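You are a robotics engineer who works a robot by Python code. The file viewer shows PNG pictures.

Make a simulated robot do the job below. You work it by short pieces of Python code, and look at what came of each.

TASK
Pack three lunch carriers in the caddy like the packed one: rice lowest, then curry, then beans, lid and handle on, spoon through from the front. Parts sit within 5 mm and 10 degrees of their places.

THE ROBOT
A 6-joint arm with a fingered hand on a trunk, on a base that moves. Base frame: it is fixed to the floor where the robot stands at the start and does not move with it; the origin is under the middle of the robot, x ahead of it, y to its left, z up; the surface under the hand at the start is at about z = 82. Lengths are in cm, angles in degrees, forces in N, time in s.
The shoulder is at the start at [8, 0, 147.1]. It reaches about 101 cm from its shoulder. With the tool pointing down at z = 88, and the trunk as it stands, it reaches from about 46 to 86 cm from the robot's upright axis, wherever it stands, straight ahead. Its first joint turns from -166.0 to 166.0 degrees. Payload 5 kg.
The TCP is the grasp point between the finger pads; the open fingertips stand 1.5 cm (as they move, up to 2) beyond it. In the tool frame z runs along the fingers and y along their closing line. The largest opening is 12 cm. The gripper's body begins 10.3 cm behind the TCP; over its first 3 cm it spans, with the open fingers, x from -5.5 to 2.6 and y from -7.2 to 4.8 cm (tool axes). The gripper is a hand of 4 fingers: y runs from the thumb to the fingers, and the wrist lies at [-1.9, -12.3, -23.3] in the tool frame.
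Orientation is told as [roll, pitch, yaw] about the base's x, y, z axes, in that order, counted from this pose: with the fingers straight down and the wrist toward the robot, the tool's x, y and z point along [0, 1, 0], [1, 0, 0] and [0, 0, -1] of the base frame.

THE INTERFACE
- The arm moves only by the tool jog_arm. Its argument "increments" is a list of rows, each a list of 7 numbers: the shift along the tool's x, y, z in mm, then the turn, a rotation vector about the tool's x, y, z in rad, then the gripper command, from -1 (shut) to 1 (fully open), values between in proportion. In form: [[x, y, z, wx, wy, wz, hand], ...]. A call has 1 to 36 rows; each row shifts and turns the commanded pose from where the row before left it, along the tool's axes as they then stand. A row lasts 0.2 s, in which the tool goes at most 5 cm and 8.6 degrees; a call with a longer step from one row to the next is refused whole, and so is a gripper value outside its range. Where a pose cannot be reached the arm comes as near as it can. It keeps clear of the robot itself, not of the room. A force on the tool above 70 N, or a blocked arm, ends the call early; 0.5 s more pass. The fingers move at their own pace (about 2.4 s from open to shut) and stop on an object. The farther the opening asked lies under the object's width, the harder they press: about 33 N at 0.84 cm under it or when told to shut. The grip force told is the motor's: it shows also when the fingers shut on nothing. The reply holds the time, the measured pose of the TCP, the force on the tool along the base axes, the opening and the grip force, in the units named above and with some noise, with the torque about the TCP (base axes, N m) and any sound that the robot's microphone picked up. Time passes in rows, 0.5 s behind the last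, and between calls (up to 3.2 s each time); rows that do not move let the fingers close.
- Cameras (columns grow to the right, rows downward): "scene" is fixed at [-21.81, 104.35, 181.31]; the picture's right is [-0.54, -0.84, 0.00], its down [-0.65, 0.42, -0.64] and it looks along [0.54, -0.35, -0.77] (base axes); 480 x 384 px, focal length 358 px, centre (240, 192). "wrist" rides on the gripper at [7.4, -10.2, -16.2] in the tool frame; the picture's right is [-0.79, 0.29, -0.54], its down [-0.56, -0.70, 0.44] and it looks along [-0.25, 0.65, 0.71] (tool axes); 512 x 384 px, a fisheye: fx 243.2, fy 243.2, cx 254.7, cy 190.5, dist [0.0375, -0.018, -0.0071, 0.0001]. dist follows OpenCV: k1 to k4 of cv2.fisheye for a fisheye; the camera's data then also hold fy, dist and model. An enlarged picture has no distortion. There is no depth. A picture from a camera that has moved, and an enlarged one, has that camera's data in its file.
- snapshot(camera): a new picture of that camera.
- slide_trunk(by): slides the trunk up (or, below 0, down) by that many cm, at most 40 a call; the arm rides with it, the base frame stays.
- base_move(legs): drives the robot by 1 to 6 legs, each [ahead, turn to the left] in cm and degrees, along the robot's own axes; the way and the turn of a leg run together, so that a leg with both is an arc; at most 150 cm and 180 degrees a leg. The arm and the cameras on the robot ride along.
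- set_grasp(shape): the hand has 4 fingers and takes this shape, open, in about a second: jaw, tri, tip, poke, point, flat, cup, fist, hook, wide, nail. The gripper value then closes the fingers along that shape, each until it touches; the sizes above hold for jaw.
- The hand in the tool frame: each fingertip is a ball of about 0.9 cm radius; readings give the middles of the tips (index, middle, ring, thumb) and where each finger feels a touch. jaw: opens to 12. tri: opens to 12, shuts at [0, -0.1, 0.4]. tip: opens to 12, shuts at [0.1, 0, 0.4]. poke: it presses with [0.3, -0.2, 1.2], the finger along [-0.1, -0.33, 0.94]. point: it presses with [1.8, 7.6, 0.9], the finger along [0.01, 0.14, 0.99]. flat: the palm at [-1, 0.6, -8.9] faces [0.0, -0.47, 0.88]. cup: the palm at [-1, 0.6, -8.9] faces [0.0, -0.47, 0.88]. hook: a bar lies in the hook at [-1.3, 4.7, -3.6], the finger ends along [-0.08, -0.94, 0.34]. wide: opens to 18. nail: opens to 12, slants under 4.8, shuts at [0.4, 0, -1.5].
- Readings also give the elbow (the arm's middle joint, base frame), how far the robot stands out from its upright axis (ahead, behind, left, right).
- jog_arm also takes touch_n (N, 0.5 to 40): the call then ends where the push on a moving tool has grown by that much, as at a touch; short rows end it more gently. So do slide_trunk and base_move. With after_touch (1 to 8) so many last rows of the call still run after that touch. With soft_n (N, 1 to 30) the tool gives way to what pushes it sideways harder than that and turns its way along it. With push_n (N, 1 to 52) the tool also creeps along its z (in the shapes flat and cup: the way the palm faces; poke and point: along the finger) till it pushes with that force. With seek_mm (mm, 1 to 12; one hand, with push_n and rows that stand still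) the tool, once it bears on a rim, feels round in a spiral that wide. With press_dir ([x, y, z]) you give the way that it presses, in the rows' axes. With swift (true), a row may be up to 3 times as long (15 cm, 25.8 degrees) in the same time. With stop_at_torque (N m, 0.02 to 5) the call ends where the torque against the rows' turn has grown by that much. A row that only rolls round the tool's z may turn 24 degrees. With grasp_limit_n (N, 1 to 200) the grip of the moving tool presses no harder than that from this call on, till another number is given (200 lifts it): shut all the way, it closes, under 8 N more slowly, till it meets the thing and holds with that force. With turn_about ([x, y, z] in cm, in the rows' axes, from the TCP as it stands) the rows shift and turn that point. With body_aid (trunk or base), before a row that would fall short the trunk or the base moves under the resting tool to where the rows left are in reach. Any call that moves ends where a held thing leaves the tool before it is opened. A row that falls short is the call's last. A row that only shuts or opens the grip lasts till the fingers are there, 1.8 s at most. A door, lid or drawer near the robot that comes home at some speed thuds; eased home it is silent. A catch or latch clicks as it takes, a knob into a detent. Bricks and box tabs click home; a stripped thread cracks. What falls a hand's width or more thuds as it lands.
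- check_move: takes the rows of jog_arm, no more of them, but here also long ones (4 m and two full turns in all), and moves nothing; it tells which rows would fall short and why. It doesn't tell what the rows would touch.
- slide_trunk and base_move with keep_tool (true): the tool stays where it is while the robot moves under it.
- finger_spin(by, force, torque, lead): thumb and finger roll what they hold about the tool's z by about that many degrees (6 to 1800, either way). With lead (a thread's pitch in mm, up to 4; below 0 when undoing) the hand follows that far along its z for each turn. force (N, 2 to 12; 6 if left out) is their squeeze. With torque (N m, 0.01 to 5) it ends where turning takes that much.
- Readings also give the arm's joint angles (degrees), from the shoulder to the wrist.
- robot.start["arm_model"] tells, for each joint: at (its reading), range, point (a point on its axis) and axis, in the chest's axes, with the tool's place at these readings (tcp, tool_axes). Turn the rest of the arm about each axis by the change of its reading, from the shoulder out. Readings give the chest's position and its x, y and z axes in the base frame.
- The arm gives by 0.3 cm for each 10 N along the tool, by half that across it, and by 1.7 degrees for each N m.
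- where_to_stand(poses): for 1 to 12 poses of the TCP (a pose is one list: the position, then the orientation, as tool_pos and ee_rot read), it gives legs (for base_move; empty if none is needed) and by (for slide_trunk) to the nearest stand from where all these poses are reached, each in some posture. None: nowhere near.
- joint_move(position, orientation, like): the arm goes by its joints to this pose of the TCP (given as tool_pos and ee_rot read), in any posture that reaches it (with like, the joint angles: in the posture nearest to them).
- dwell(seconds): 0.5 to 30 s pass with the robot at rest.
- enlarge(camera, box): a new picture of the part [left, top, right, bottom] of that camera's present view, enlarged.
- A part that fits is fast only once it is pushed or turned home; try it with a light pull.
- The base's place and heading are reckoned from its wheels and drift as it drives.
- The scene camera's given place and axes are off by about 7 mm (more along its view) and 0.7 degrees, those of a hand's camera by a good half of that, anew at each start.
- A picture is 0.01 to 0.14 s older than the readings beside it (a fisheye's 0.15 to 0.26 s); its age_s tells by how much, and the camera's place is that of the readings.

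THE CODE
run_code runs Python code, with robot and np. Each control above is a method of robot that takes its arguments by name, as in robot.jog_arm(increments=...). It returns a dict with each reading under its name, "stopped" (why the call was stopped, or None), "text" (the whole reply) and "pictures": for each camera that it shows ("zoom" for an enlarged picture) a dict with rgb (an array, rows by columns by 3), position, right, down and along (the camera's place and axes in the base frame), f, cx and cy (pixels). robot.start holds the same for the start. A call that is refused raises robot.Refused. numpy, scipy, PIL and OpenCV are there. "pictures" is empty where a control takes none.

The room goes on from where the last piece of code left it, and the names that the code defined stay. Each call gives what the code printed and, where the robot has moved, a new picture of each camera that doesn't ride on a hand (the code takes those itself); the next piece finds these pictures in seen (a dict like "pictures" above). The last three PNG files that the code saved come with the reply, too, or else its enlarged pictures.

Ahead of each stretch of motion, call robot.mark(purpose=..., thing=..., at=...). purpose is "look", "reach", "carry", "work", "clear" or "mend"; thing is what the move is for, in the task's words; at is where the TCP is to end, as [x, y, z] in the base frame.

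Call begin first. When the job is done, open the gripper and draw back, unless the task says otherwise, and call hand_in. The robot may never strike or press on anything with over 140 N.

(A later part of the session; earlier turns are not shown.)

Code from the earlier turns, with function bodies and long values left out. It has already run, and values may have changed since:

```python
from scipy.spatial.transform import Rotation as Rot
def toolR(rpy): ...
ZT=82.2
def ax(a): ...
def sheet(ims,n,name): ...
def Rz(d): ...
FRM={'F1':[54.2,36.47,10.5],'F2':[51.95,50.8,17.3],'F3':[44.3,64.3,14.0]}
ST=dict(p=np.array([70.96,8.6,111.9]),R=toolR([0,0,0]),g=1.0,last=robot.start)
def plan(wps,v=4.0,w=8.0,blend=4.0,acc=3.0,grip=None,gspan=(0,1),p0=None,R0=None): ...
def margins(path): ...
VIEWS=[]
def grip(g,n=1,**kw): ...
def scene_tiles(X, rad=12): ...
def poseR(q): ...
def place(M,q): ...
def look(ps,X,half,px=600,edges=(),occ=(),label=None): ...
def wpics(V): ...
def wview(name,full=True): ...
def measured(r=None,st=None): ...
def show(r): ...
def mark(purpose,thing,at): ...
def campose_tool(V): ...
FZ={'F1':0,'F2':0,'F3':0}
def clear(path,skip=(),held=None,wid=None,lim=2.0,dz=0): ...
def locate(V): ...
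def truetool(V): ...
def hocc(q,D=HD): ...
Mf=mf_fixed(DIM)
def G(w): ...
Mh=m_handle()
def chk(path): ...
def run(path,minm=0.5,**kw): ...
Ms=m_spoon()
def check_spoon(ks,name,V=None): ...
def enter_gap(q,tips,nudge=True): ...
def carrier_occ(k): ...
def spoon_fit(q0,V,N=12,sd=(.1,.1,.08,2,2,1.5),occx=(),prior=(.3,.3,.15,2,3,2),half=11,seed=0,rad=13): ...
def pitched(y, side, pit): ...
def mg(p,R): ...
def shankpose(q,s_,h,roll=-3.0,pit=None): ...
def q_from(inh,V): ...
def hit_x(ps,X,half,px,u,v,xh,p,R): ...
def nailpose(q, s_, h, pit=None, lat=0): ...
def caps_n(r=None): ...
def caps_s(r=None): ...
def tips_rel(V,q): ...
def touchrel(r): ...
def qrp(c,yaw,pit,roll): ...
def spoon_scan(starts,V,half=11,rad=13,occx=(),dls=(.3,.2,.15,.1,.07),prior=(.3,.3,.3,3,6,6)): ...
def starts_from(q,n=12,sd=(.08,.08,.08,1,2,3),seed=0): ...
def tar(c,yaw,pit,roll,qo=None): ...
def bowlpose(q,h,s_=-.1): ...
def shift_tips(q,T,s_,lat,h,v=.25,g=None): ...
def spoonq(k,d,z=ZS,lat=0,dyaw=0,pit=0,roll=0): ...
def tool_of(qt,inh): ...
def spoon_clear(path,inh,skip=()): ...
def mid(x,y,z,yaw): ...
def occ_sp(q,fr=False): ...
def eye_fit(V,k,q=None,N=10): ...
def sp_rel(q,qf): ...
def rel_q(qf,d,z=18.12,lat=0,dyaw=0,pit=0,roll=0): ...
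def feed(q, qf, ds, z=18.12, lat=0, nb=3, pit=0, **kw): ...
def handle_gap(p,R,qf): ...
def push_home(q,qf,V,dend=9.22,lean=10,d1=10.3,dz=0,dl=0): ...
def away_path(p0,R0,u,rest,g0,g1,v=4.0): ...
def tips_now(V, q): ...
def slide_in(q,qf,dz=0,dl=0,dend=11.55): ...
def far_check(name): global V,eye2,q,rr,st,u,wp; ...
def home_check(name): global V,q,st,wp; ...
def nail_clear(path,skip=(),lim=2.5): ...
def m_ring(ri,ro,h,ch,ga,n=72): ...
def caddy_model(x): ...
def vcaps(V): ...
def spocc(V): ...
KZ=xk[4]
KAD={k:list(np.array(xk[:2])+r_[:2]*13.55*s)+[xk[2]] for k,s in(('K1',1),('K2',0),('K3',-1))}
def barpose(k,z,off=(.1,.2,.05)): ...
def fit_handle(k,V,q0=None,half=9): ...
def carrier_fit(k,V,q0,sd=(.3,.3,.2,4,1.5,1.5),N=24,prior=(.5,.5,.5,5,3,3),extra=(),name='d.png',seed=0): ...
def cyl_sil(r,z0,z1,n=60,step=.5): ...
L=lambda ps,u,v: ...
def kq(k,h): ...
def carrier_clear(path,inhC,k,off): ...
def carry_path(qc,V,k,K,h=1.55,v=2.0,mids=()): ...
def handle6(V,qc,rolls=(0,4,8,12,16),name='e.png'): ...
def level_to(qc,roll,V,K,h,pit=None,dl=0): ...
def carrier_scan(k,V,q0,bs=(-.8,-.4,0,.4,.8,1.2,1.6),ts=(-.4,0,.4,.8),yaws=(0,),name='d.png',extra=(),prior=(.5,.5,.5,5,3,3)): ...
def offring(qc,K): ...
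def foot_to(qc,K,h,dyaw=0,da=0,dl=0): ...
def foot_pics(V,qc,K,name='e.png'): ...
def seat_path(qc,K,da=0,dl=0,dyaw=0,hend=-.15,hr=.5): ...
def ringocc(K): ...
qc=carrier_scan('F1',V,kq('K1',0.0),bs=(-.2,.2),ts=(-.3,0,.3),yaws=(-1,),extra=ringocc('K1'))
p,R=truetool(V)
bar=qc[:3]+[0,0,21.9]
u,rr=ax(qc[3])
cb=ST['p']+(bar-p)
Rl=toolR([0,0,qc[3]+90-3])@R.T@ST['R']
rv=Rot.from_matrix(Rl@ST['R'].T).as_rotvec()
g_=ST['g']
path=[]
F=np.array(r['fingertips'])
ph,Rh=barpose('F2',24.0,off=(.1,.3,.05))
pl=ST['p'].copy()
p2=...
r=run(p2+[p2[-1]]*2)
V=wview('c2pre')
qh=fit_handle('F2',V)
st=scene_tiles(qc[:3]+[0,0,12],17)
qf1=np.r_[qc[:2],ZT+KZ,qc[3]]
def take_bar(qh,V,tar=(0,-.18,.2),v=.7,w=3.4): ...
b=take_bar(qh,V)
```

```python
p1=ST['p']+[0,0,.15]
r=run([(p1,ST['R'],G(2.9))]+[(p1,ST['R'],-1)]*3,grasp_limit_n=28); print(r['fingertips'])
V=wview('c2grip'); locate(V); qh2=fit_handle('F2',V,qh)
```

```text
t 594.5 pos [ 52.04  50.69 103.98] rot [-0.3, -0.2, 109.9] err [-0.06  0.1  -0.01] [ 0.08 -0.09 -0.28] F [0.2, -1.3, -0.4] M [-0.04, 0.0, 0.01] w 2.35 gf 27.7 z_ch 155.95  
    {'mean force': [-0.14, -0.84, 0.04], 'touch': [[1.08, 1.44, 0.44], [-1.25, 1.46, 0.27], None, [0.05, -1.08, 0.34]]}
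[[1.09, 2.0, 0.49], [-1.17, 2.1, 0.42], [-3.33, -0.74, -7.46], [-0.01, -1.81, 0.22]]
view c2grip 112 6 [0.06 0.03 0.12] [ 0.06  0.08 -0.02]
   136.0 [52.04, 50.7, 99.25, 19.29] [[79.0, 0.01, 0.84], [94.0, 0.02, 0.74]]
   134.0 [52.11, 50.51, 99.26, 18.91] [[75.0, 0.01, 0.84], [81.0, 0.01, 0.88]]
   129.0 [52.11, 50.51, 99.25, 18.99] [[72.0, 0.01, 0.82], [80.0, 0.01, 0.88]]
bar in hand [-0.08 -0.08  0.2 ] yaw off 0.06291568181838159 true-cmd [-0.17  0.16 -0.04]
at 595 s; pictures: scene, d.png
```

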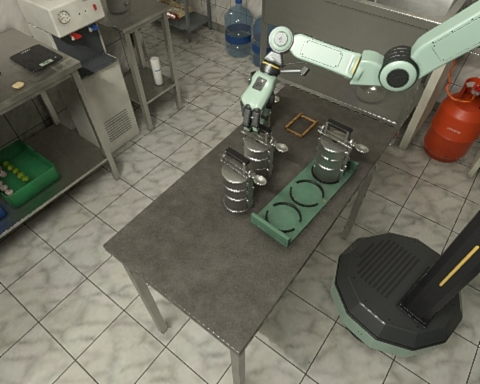

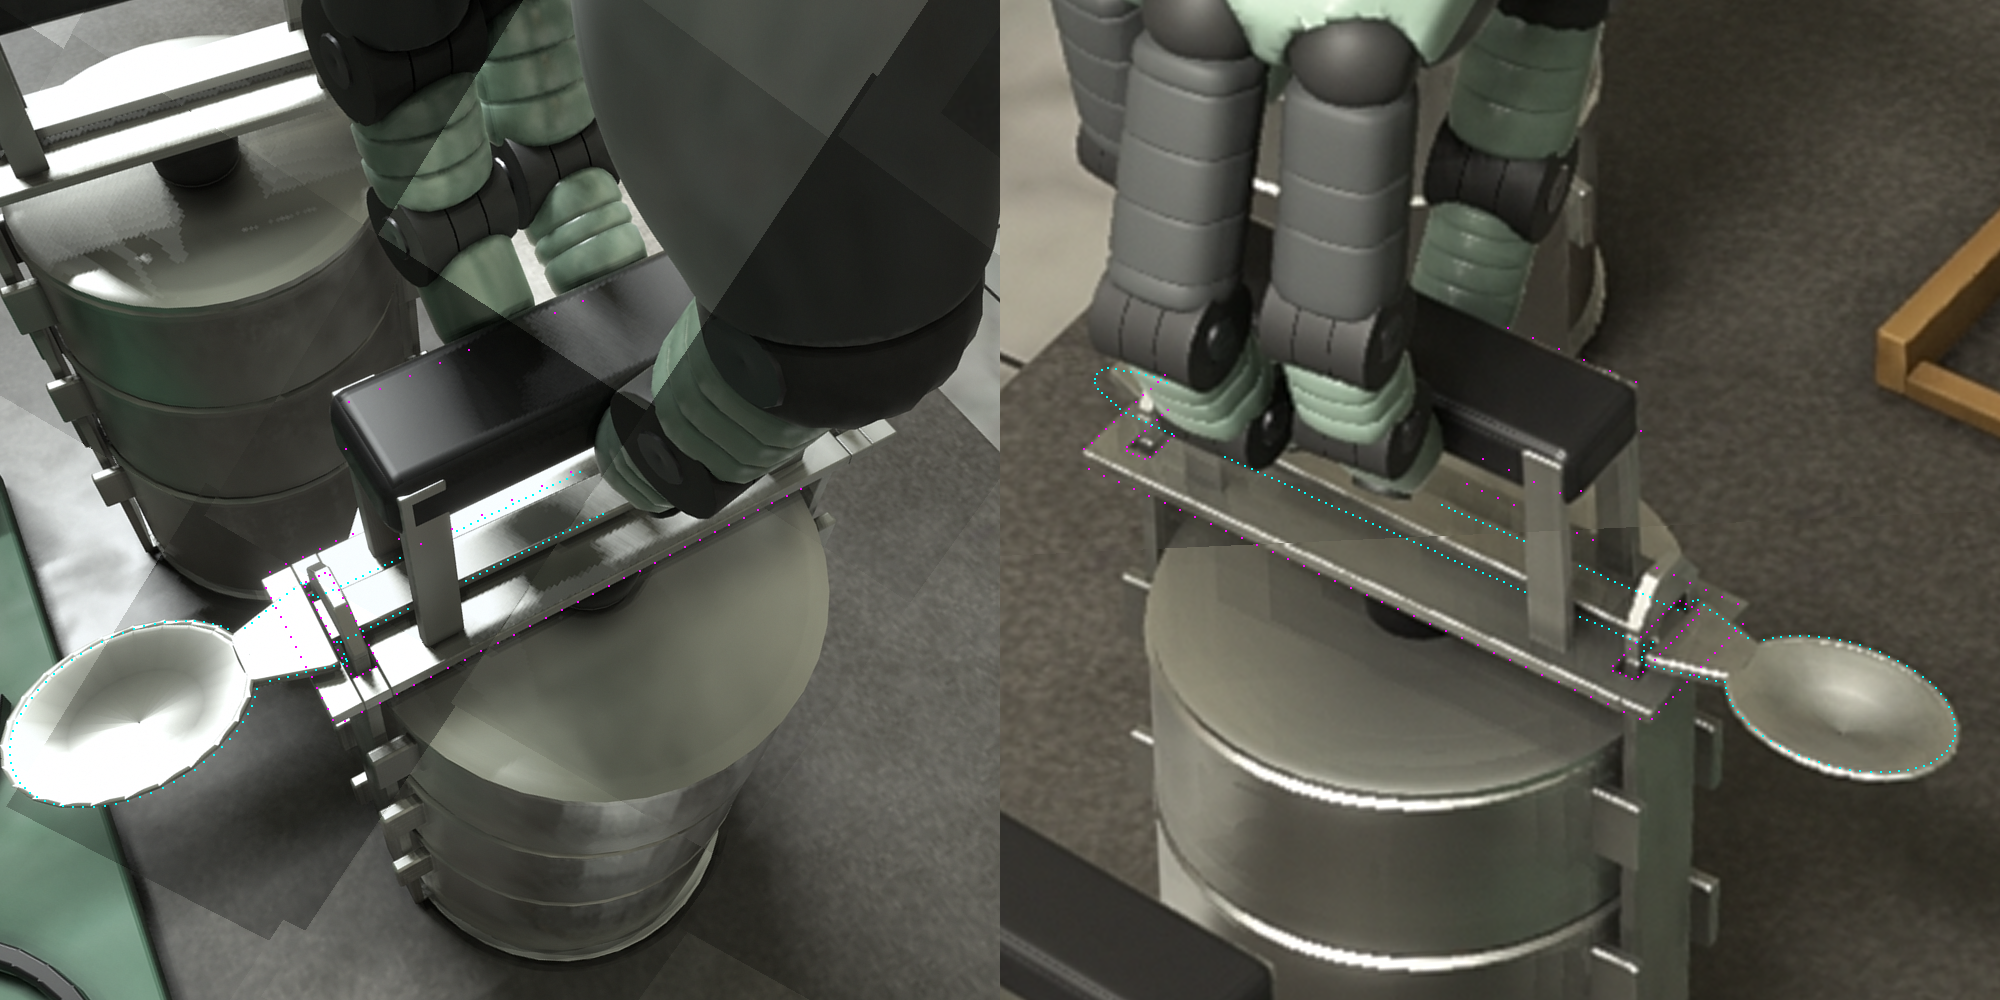

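```python
def bar_pic(V,px=700):
    # picture of the bar's front end, fixed in the hand's frame
    p,R=campose_tool(V); Vn={k:v for k,v in V.items() if k!='e'}; return look(wpics(Vn),p+R@[3.2,0,.8],2.5,px)
V0=V; p0=ST['p'].copy()
mark('carry','lunch carrier',np.r_[KAD['K2'][:2],ZT+KZ+22.3])
r=run([(p0+[0,0,z],ST['R'],-1) for z in(.25,.55,.85,1.1,1.3,1.3,1.3)]); print(r['fingertips']); V1=wview('c2lift')
r=robot.dwell(seconds=1.5); show(r); print(r['fingertips']); V=wview('c2lift2'); locate(V)
sheet([bar_pic(v,660) for v in(V0,V1,V)],3,'e.png')
qc=carrier_scan('F2',V,np.array([52.05,50.75,ZT+.55,19.2,0,0]),bs=(-.6,0,.6),ts=(-.15,.15))
```

```text
t 596.0 pos [ 51.97  50.63 104.89] rot [-0.2, -0.3, 109.8] err [-0.13  0.04 -0.4 ] [ 0.14  0.04 -0.38] F [-0.3, 0.9, -11.2] M [0.04, 0.03, 0.04] w 2.22 gf 28.1 z_ch 155.98  
    {'mean force': [0.45, 0.17, -10.93], 'touch': [[1.15, 1.37, 0.4], [-1.14, 1.3, 0.4], None, [0.06, -1.09, 0.36]]}
[[1.09, 2.0, 0.49], [-1.17, 2.1, 0.42], [-3.25, -0.53, -7.71], [0.01, -1.78, 0.29]]
t 598.1 pos [ 51.99  50.62 104.89] rot [-0.3, -0.3, 109.8] err [-0.11  0.03 -0.4 ] [ 0.17 -0.06 -0.38] F [0.1, 0.0, -11.7] M [0.01, 0.02, -0.01] w 2.22 gf 27.9 z_ch 155.98  
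    {'mean force': [0.13, -0.18, -11.21], 'touch': [[1.13, 1.41, 0.42], [-1.15, 1.36, 0.29], None, [0.02, -1.09, 0.37]]}
[[1.09, 2.0, 0.49], [-1.17, 2.1, 0.42], [-3.25, -0.53, -7.71], [0.01, -1.78, 0.29]]
view c2lift2 155 6 [-0.04 -0.04  0.01] [ 0.13  0.11 -0.05]
   560.0 [52.48, 50.3, 82.44, 18.72, -1.29, -1.06] [[278.0, 0.01, 0.85], [263.0, 0.02, 0.78]]
   461.5 [52.47, 50.24, 82.83, 17.68, -1.93, -1.87] [[241.0, 0.02, 0.73], [262.0, 0.02, 0.75]]
   420.5 [52.06, 50.62, 82.38, 18.06, 0.01, 0.34] [[234.0, 0.02, 0.67], [259.0, 0.02, 0.71]]
   403.0 [52.11, 50.56, 82.77, 18.22, -1.04, -0.78] [[210.0, 0.03, 0.63], [259.0, 0.01, 0.79]]
base [52.48 50.3   0.42] yaw 18.72 pitch 0.59 roll -1.57 | spoon point in hand [-0.11 -0.14  4.16]
at 598 s; pictures: scene, e.png, d.png
```

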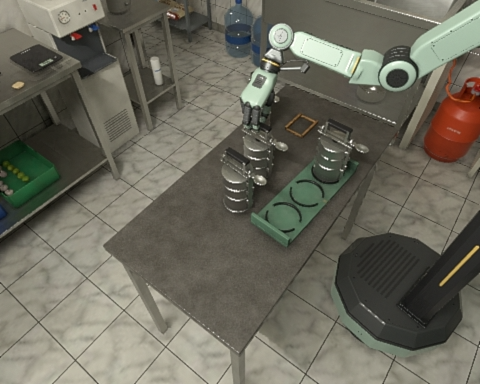

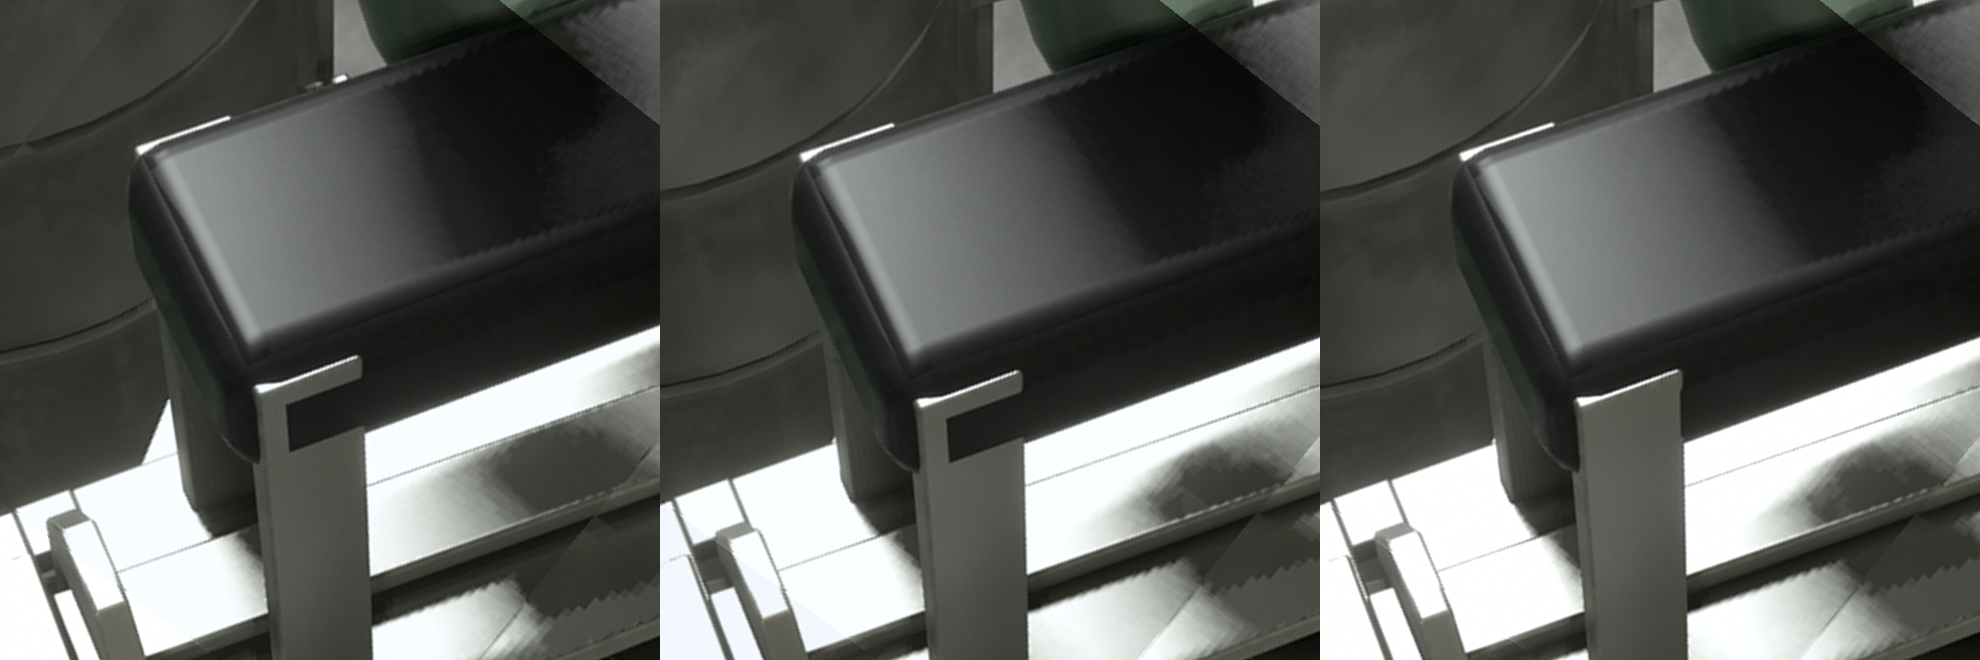

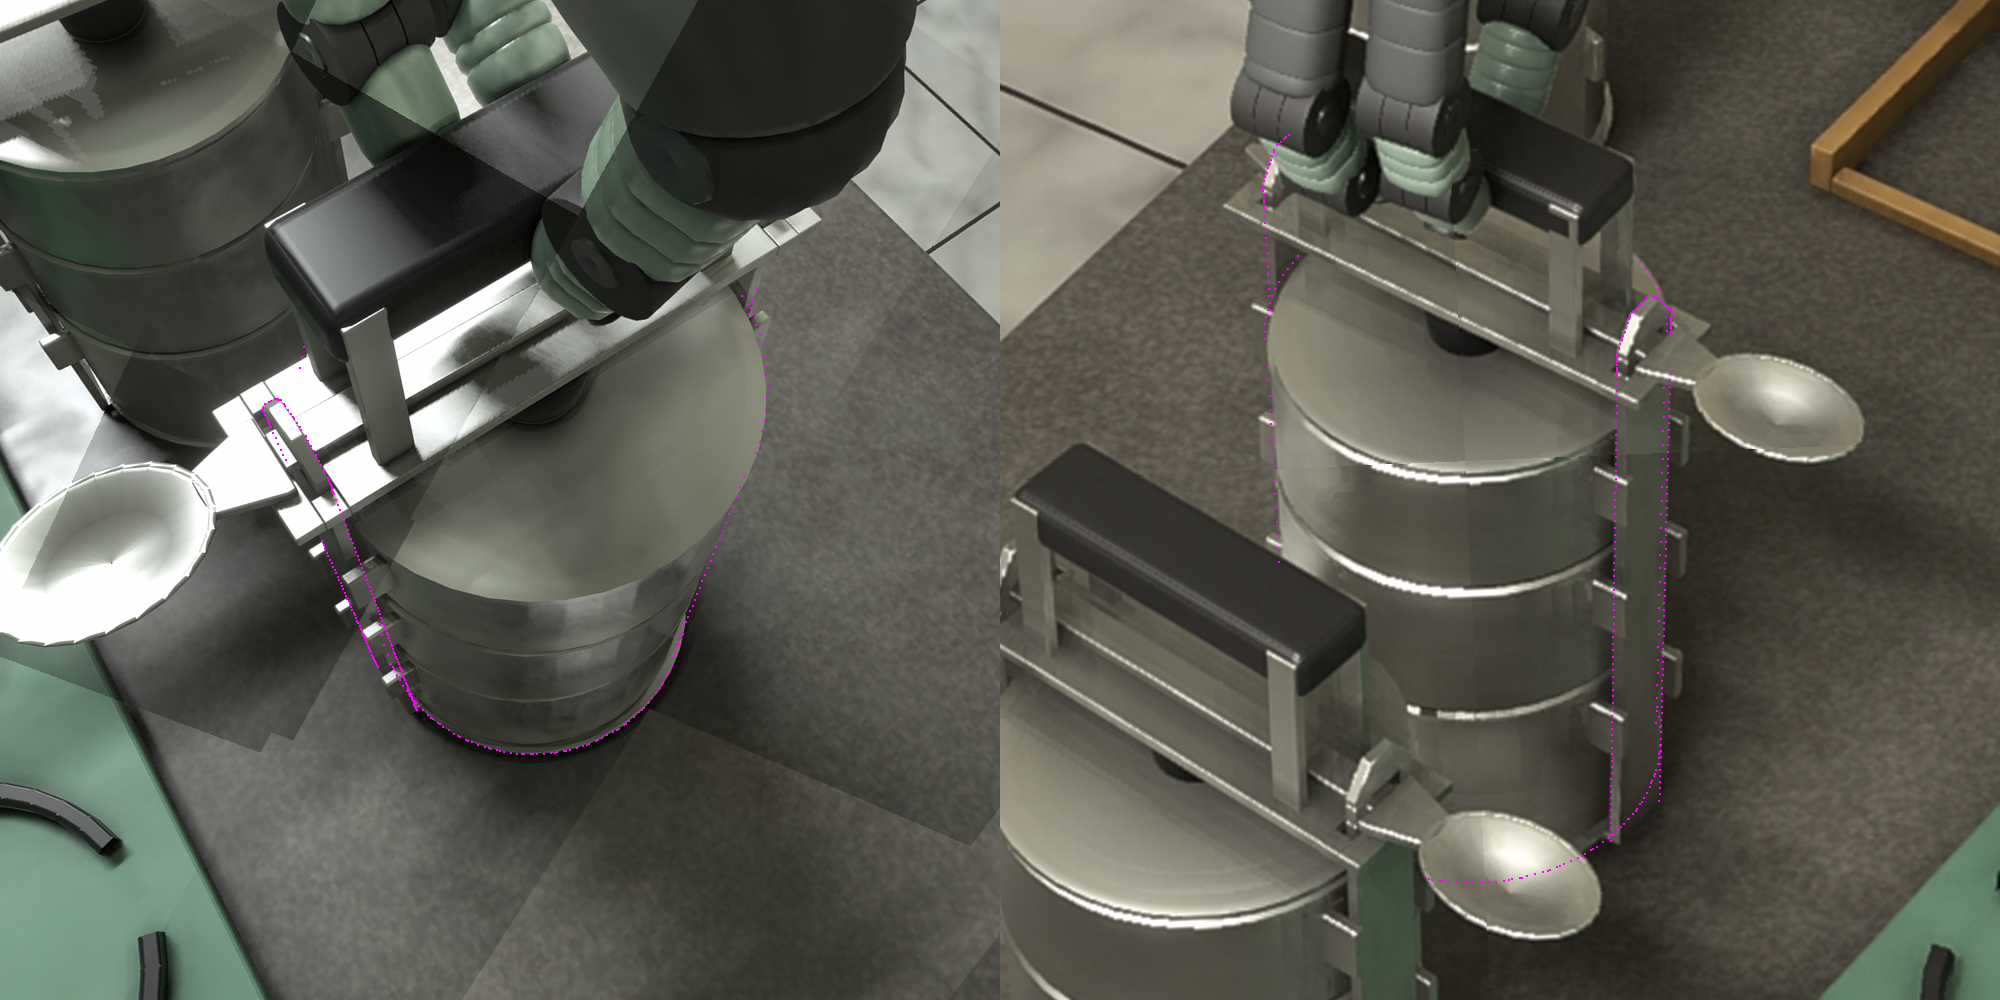

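```python
path,inhC,b=carry_path(qc,V,'F2','K2',h=1.3,v=1.8)
assert min(a[0] for a in b.values())>.3
r=run(path+[path[-1]]*3); print(r['fingertips'])
wview('x'); V=wview('c2hover'); locate(V)
qc=carrier_scan('F2',V,q_from(inhC,V),bs=(-.5,0,.5,1),ts=(-.15,.15)); offring(qc,'K2'); foot_pics(V,qc,'K2')
```

```text
[26. 25. 24. 22. 21. 20. 18. 18. 17. 16. 16. 15. 15. 15. 15. 15. 15. 15.]
carrier clearance {'rings': (0.5, 17), 'floor': (1.3, 17), 'F1': (2.9, 16)}
rows 18 clearance under 3.0: {}
t 602.4 pos [ 32.99  42.67 107.63] rot [0.2, -1.5, 108.0] err [-0.2   0.11  0.09] [-0.17 -0.24 -0.04] F [0.1, -0.4, -11.0] M [0.05, -0.01, -0.06] w 2.17 gf 27.8 z_ch 155.98  
    {'mean force': [0.13, 0.34, -11.3], 'touch': [[1.04, 1.31, 0.39], [-1.28, 1.34, 0.39], None, [0.06, -1.05, 0.31]]}
[[1.09, 2.0, 0.49], [-1.17, 2.1, 0.42], [-3.25, -0.53, -7.71], [0.01, -1.78, 0.29]]
view c2hover 156 13 [-0.09 -0.08  0.06] [0.06 0.03 0.01]
   577.5 [33.24, 42.25, 85.07, 18.1, -1.4, -0.47] [[247.0, 0.01, 0.76], [382.0, 0.02, 0.78]]
   563.5 [33.3, 42.17, 85.22, 18.36, -1.94, -0.85] [[247.0, 0.02, 0.72], [376.0, 0.02, 0.79]]
   538.5 [33.21, 42.39, 85.24, 18.92, -1.33, -0.55] [[246.0, 0.02, 0.83], [367.0, 0.02, 0.63]]
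   529.5 [33.17, 42.45, 85.12, 18.85, -0.86, -0.29] [[252.0, 0.02, 0.85], [355.0, 0.03, 0.59]]
base [33.24 42.25  3.05] yaw 18.10 pitch 0.01 roll -1.48 | spoon point in hand [-0.11 -0.22  4.22]
off ring (along,left,up) [-0.07 -0.55  1.68] yaw 1.52
at 603 s; pictures: scene, d.png, e.png
```

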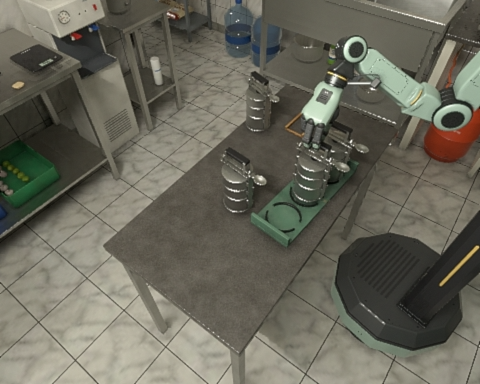

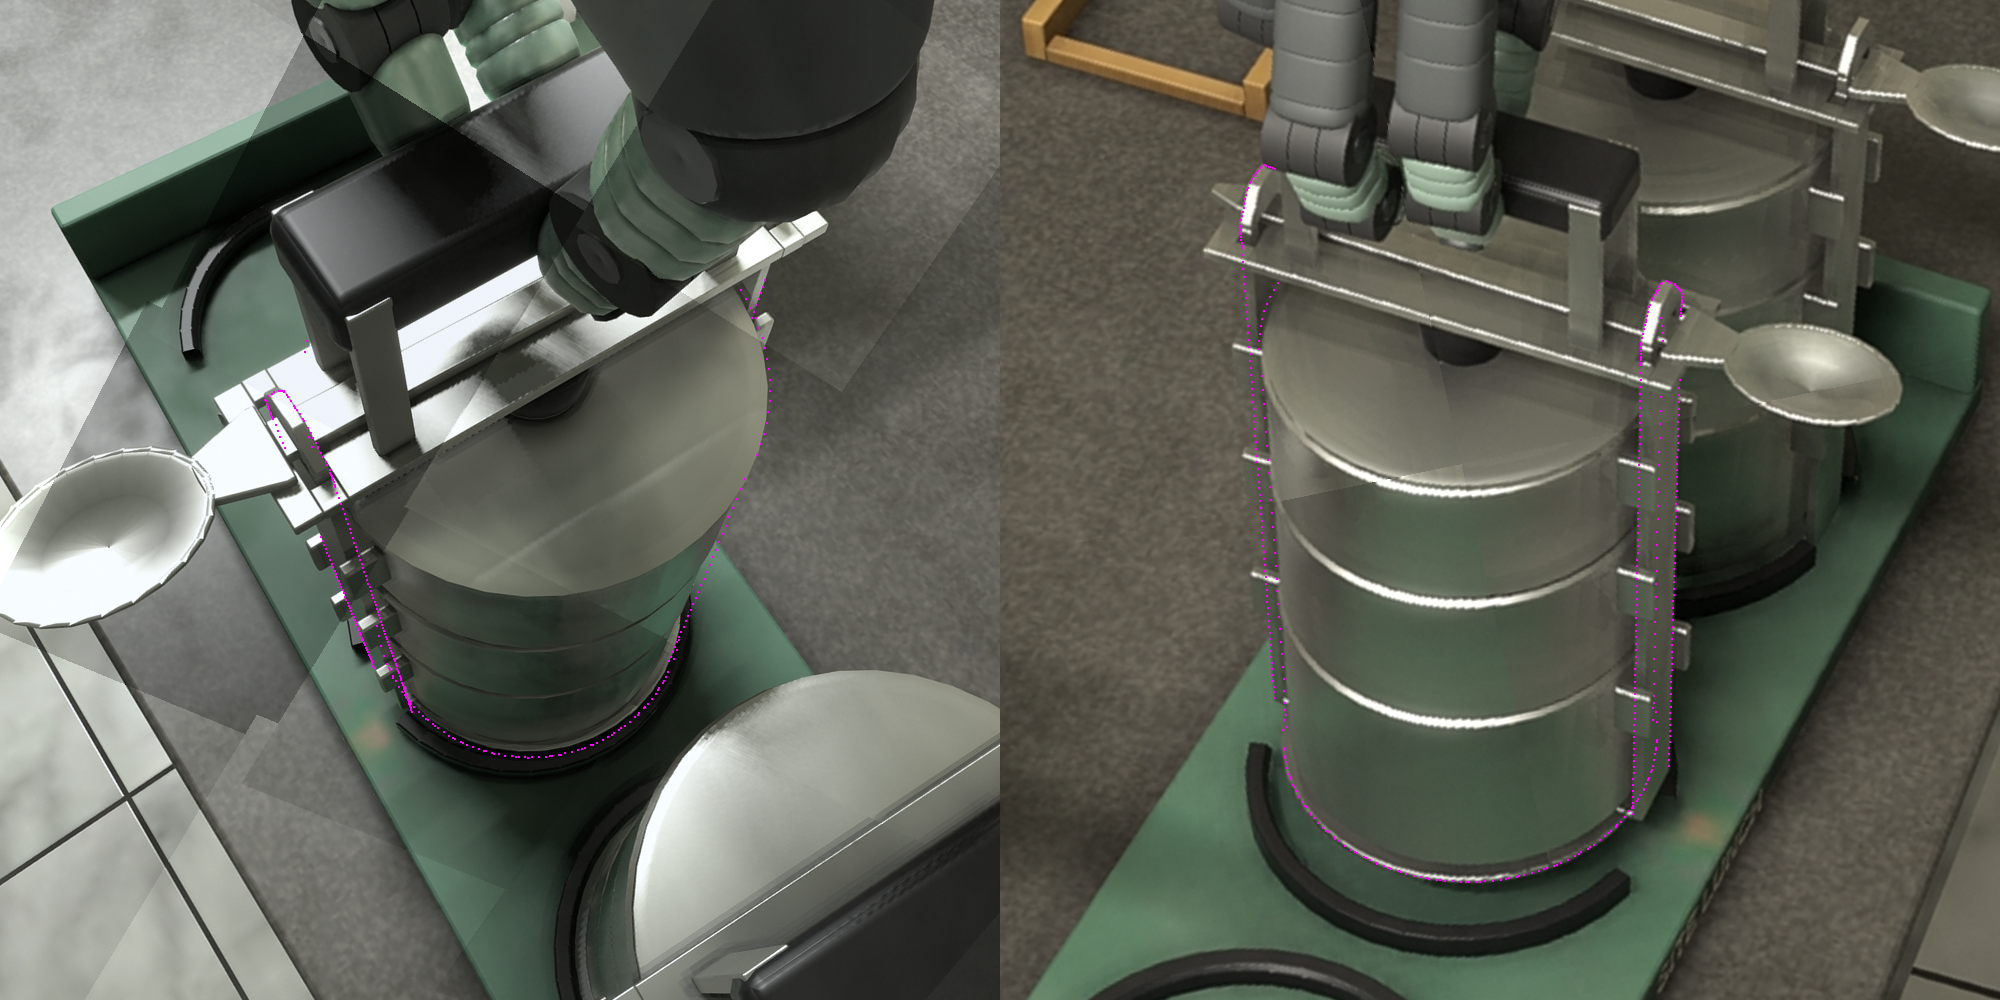

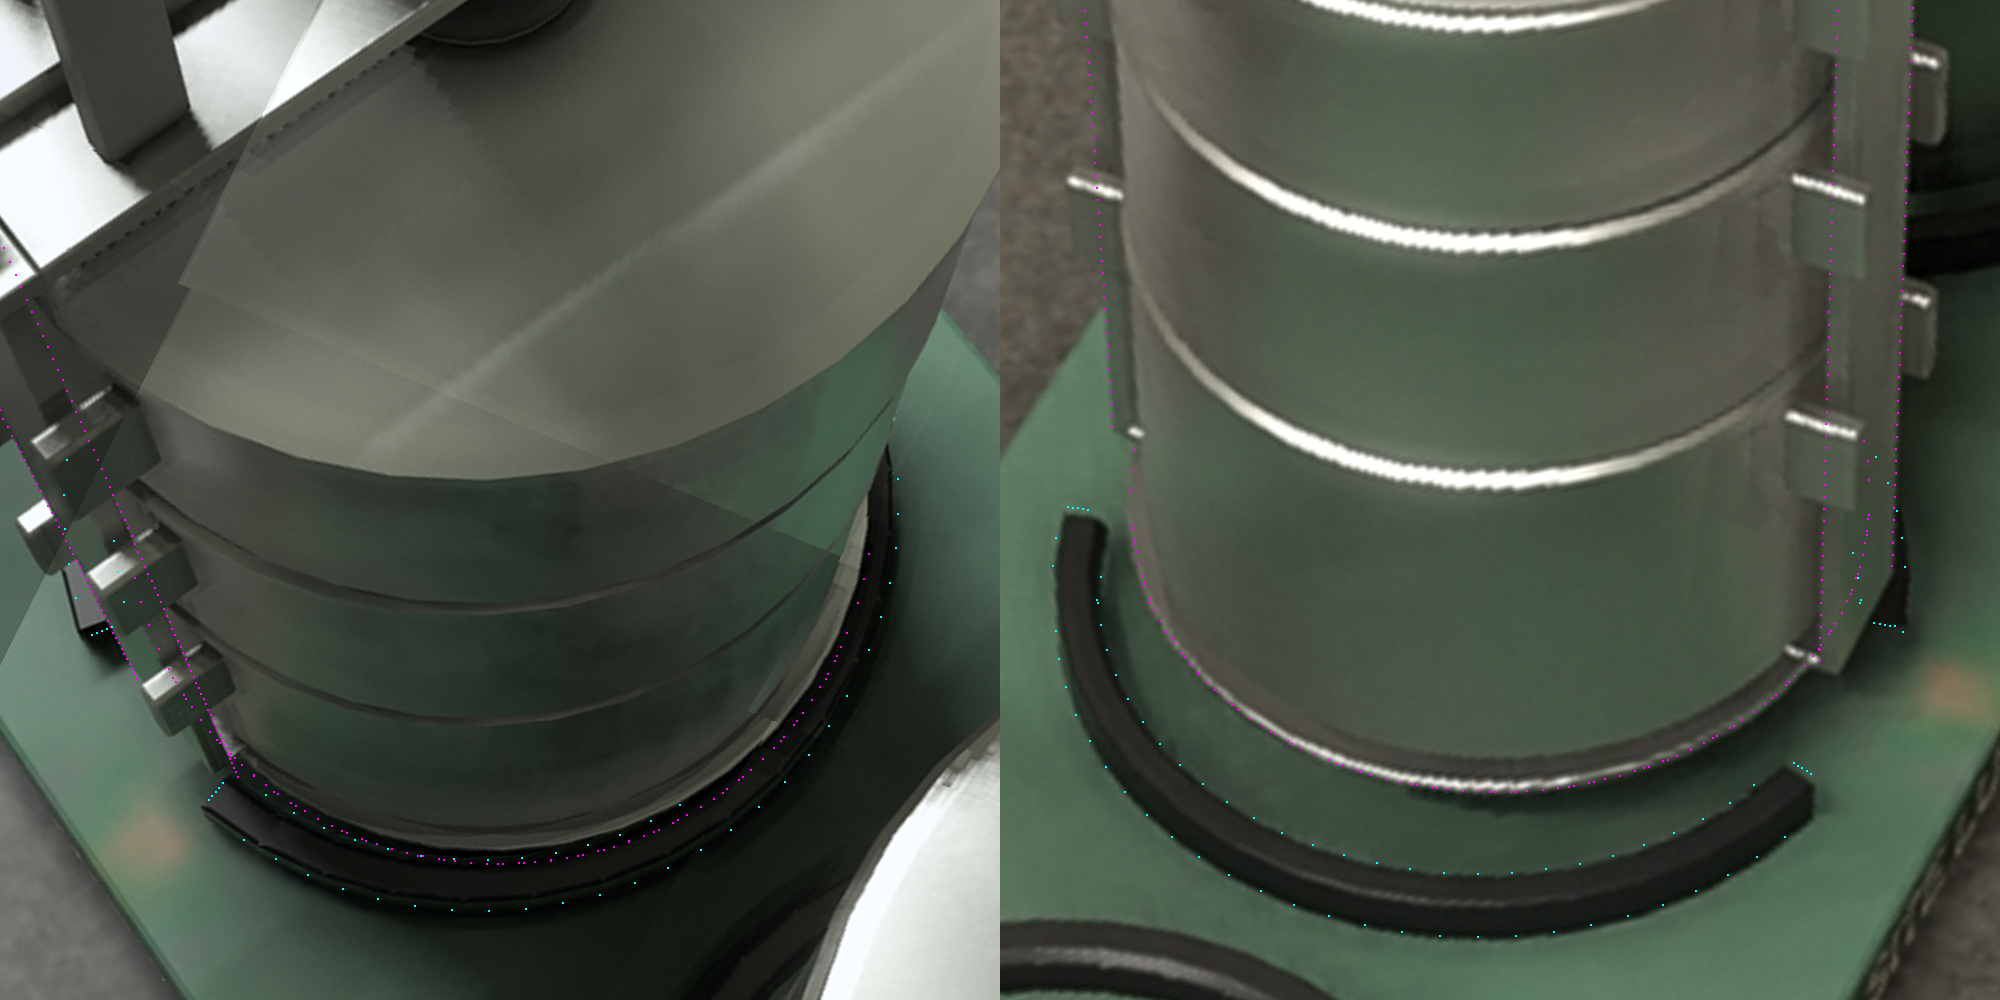

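```python
qm=np.array([33.19,42.39,85.18,18.5,-1.1,-.4]); offring(qm,'K2')
def seat_path(qc,K,da=0,dl=0,dyaw=0,hend=-.65,hr=.5):
    h0=qc[2]-ZT-KZ; path=[]; Rq=poseR(qc); Rt=Rz(KAD[K][2]+dyaw); A1=Rz(KAD[K][2]+dyaw-qc[3]); full=Rot.from_matrix(Rt@(A1@Rq).T).as_rotvec()
    hs=[h0-.08]+list(np.arange(h0-.22,hend+.08,-.18))+[hend]; u,rr=ax(KAD[K][2]); c=kq(K,0)[:3]+u*da-rr*dl
    for i,h in enumerate(hs):
        f=min(1,(i+1)/3); g=np.clip((hr-h)/(hr+.05),0,1); A=Rot.from_rotvec(full*g).as_matrix()@Rz((KAD[K][2]+dyaw-qc[3])*f)
        b=qc[:3]+(c-qc[:3])*f; b[2]=c[2]+h; path.append((A@(ST['p']-qc[:3])+b,A@ST['R'],ST['g']))
    return path,hs
path,hs=seat_path(qm,'K2',da=-.02,dl=.02); print(np.round(hs,2),np.round(margins(path)[0]))
z0=measured(ST['last'],2)[0][2]; h0=qm[2]-ZT-KZ
mark('carry','lunch carrier',path[-1][0])
r=run(path+[path[-1]]*2,touch_n=15); print('foot height by arm',h0+measured(r,2)[0][2]-z0)
V=wview('c2seat'); locate(V)
qc=carrier_scan('F2',V,kq('K2',0.0),bs=(-.2,.2),ts=(-.3,0,.3),extra=ringocc('K2')); offring(qc,'K2'); foot_pics(V,qc,'K2')
```

```text
off ring (along,left,up) [-0.07 -0.4   1.79] yaw 1.92
[ 1.71  1.57  1.39  1.21  1.03  0.85  0.67  0.49  0.31  0.13 -0.05 -0.23 -0.41 -0.65] [16. 17. 17. 17. 18. 18. 18. 18. 19. 19. 20. 20. 20. 20.]
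t 605.9 pos [ 33.13  42.65 105.34] rot [0.4, -2.8, 105.9] err [-0.13  0.11  0.24] [-0.09 -0.05 -0.21] F [-0.6, -0.2, -0.3] M [0.03, 0.01, 0.0] w 2.18 gf 28.4 z_ch 155.93  
    {'mean force': [-0.05, 0.13, -0.4], 'touch': [[1.11, 1.25, 0.36], [-1.19, 1.45, 0.36], None, [-0.01, -1.21, 0.28]]}
foot height by arm -0.49939355409846087
view c2seat 107 11 [0.01 0.01 0.05] [ 0.04  0.07 -0.07]
   507.0 [33.16, 42.73, 83.44, 15.42, 0.01, 0.01] [[204.0, 0.01, 0.86], [278.0, 0.01, 0.87]]
   506.0 [33.16, 42.72, 83.45, 15.41, -0.01, -0.0] [[203.0, 0.01, 0.88], [280.0, 0.01, 0.85]]
   494.5 [33.15, 42.74, 83.42, 15.48, 0.05, 0.04] [[204.0, 0.01, 0.83], [278.0, 0.01, 0.87]]
   455.5 [33.07, 42.83, 83.43, 15.24, 0.39, 0.31] [[202.0, 0.02, 0.72], [280.0, 0.01, 0.85]]
base [33.16 42.73  1.41] yaw 15.42 pitch -0.00 roll 0.02 | spoon point in hand [-0.07 -0.23  3.82]
off ring (along,left,up) [-0.01 -0.06  0.05] yaw -1.17
at 606 s; pictures: scene, d.png, e.png
```

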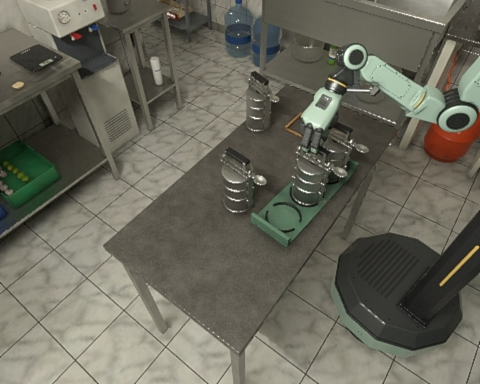

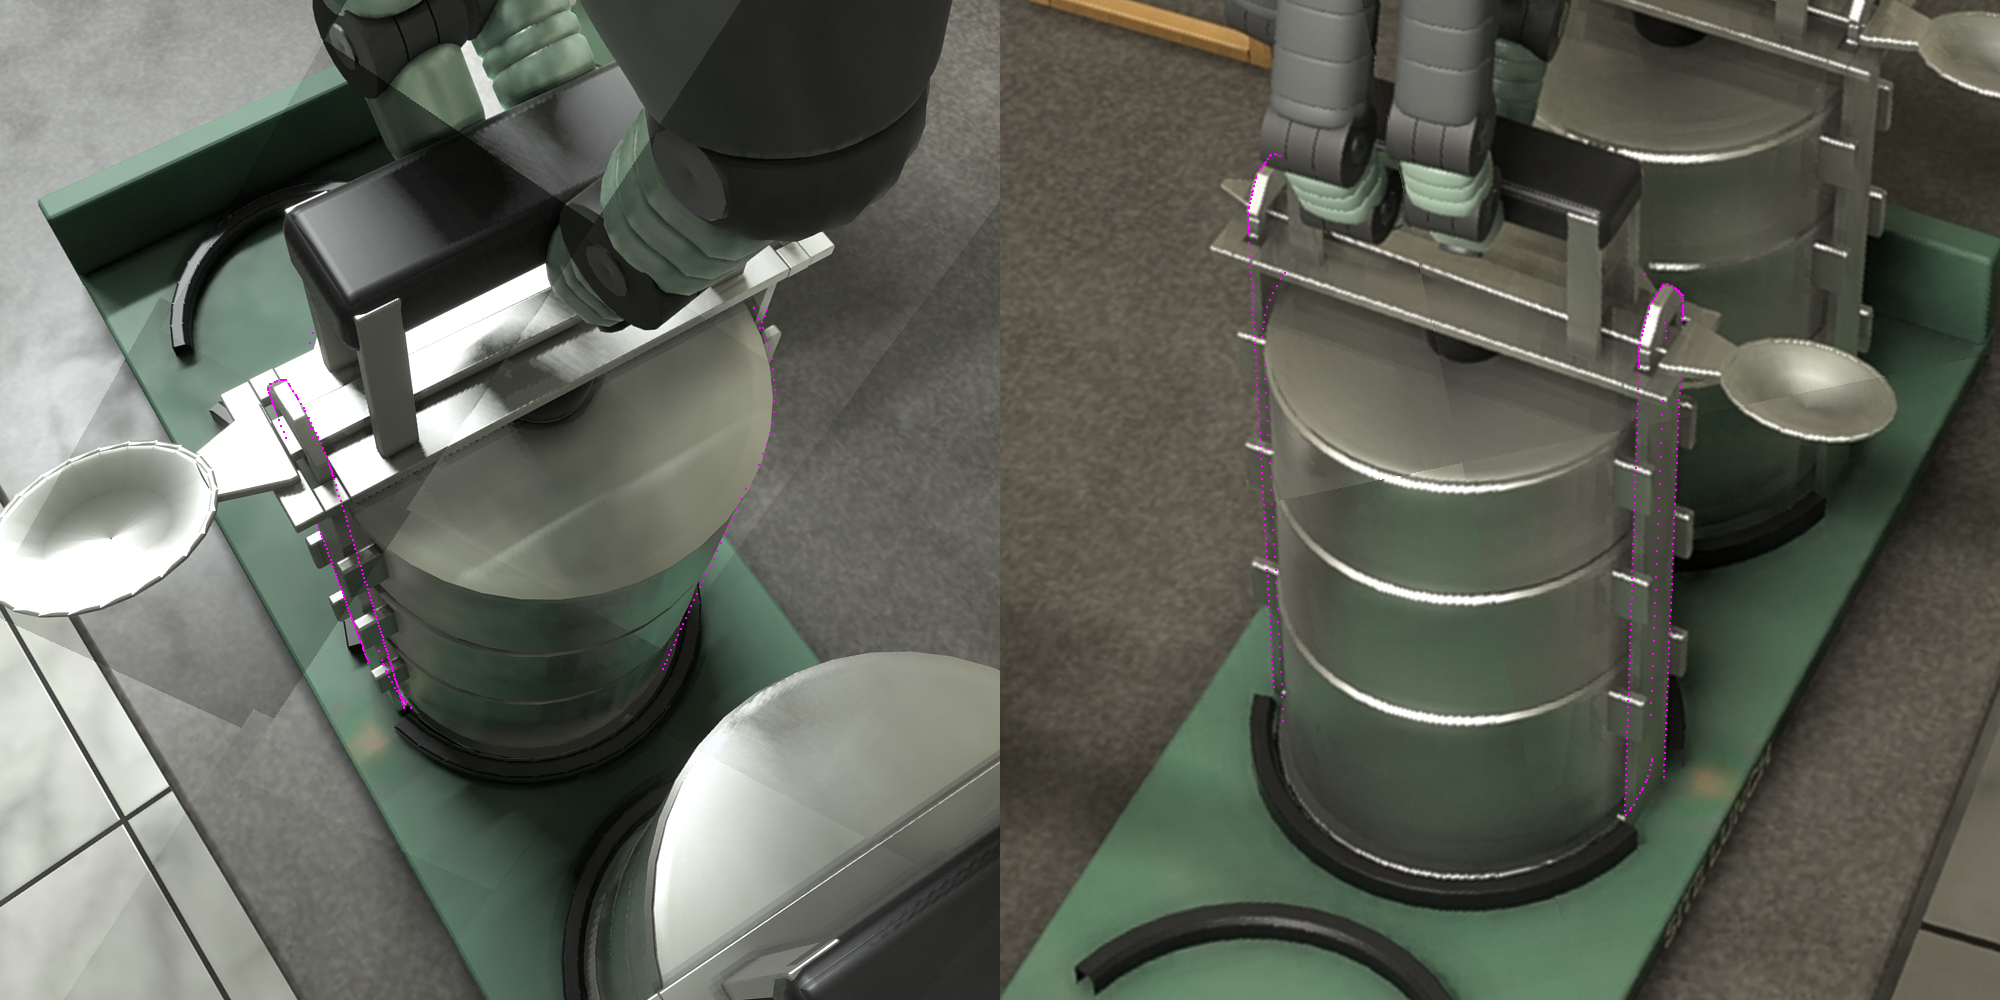

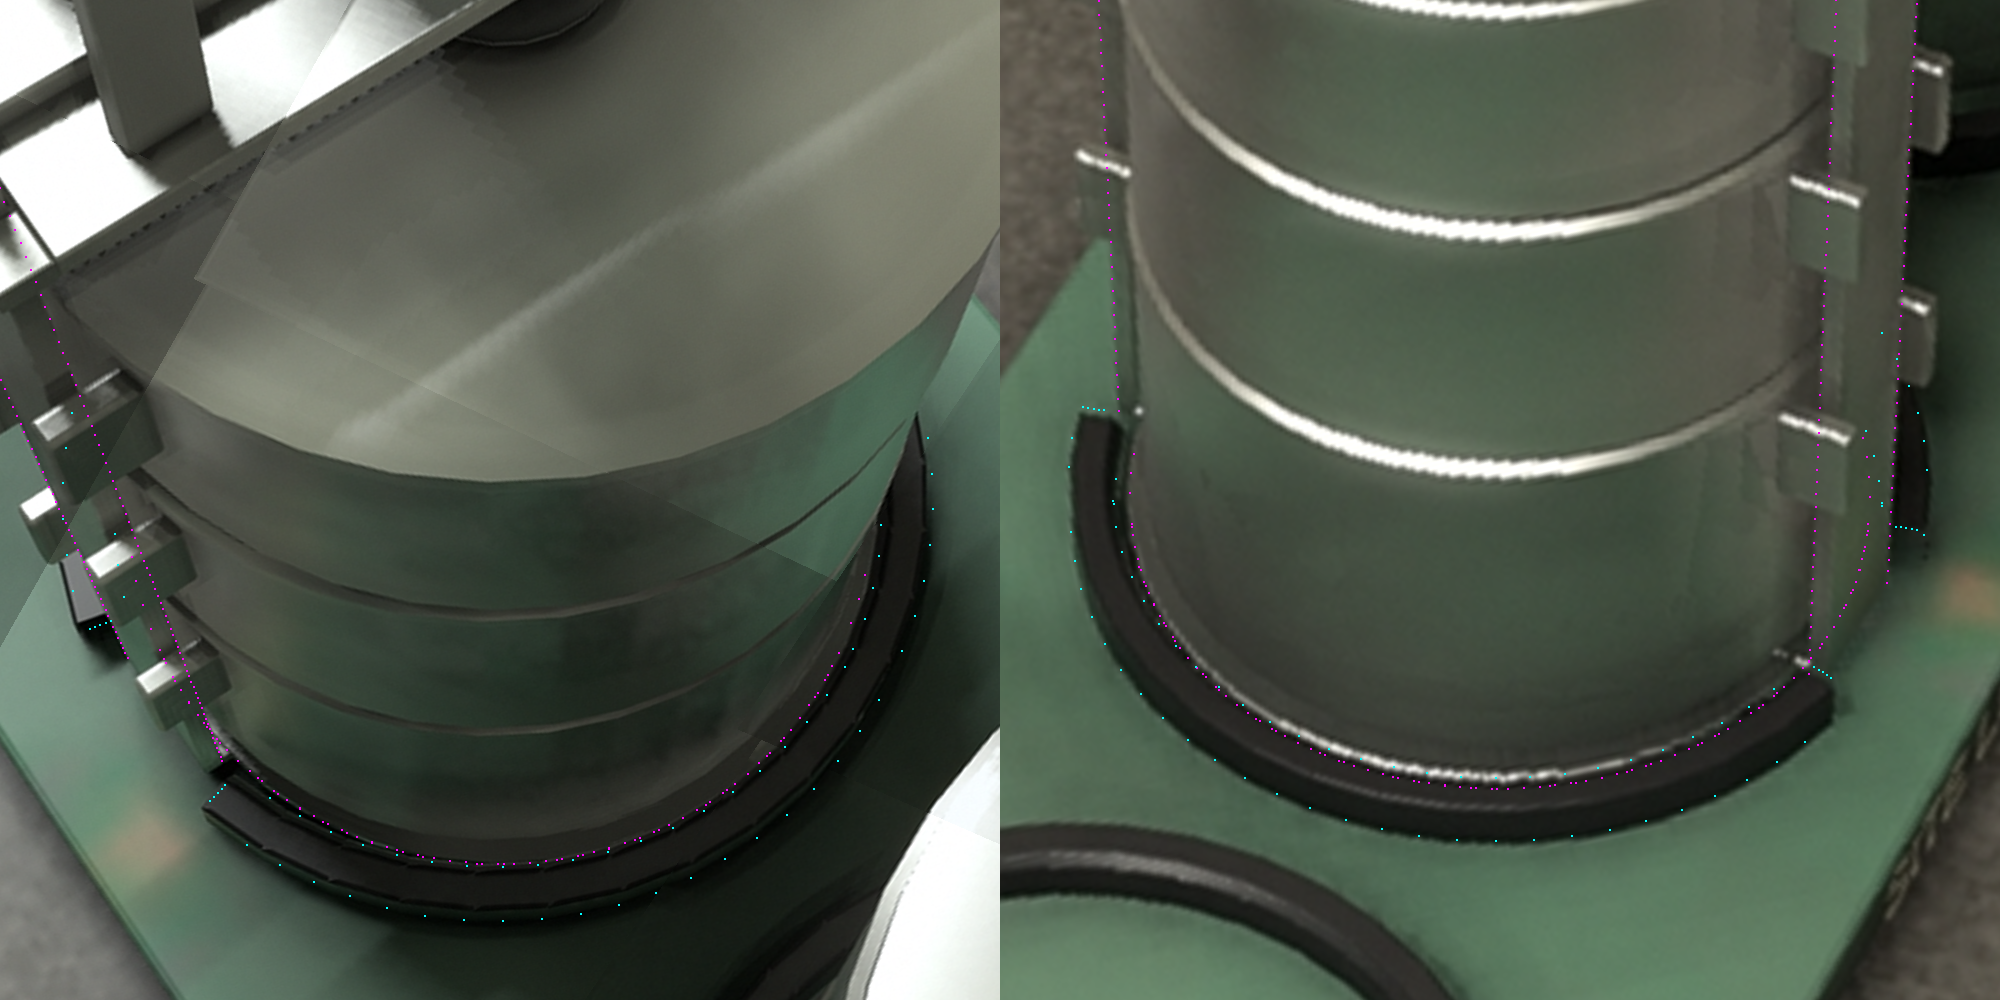

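```python
FRM['F2']=[qc[0],qc[1],qc[3]]; FZ['F2']=KZ; pl=ST['p'].copy(); Rl=ST['R'].copy()
mark('clear','lunch carrier',np.r_[pl[:2],108.2])
r=grip(G(4.6),1); print(r['fingertips']); assert r['gripper_width']>4 and 'touch' not in r
ph,Rh=barpose('F3',23.8,off=(-.1,.15,.07))
p2=plan([(np.r_[pl[:2],108.2],Rl,1.2),(np.r_[ph[:2]+[-1.2,-2.3],107.9],Rh,2),(ph,Rh)],v=3,acc=2.5); clear(p2[2:],lim=2.5)
mark('reach','lunch carrier',barpose('F3',21.9)[0])
r=run(p2+[p2[-1]]*2)
V=wview('c3pre'); locate(V); qh=fit_handle('F3',V)
def placed_pic(k,name='e.png'):
    fr=FRM[k]; qf1=np.array([fr[0],fr[1],ZT+KZ,fr[2]]); st=scene_tiles(qf1[:3]+[0,0,12],17)
    sheet([look(st,qf1[:3]+[-1,0,11],13,1000,[place(Mf,qf1)],[(qf1,5.02,.5,15.6)]),look(st,qf1[:3]+[-2,0,18],10,1000,[place(Mh,qf1+[0,0,17.22,0]),place(Ms,rel_q(qf1,9.22,18.0))],hocc(qf1+[0,0,17.22,0]))],2,name)
placed_pic('F2')
```

```text
t 608.0 pos [ 33.12  42.66 105.34] rot [0.4, -2.8, 105.9] err [-0.14  0.12  0.24] [-0.09 -0.05 -0.21] F [1.0, 0.2, 0.3] M [-0.04, 0.01, -0.01] w 4.67 gf 0.1 z_ch 155.93  
    {'mean force': [0.2, -0.01, -0.49]}
[[1.08, 3.21, 0.43], [-1.09, 3.16, 0.33], [-3.19, -0.88, -6.6], [0.05, -3.24, 0.32]]
rows 10 clearance under 2.5: {('F2', 'thumb'): (1.0, 0), ('F3', 'finger'): (1.2, 8), ('F3', 'thumb'): (1.1, 9)}
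t 611.4 pos [ 44.43  64.13 105.79] rot [0.0, -0.2, 105.5] err [0.01 0.14 0.03] [ 0.19  0.05 -0.53] F [-1.1, 0.2, -0.5] M [0.0, -0.01, 0.01] w 4.73 gf 0.0 z_ch 155.93  
    {'mean force': [0.01, -0.08, 0.19]}
view c3pre 223 4 [-0.02 -0.02  0.13] [0.05 0.04 0.  ]
   161.0 [44.36, 63.99, 99.23, 14.77] [[86.0, 0.01, 0.98], [94.0, 0.01, 0.82]]
   160.0 [44.36, 64.0, 99.23, 14.8] [[86.0, 0.01, 0.97], [95.0, 0.01, 0.81]]
   159.0 [44.36, 63.99, 99.23, 14.77] [[86.0, 0.01, 0.95], [94.0, 0.01, 0.82]]
bar in hand [ 0.01 -0.19  2.02] yaw off 0.33529874065631127 true-cmd [-0.09  0.18 -0.01]
at 611 s; pictures: scene, d.png, e.png
```

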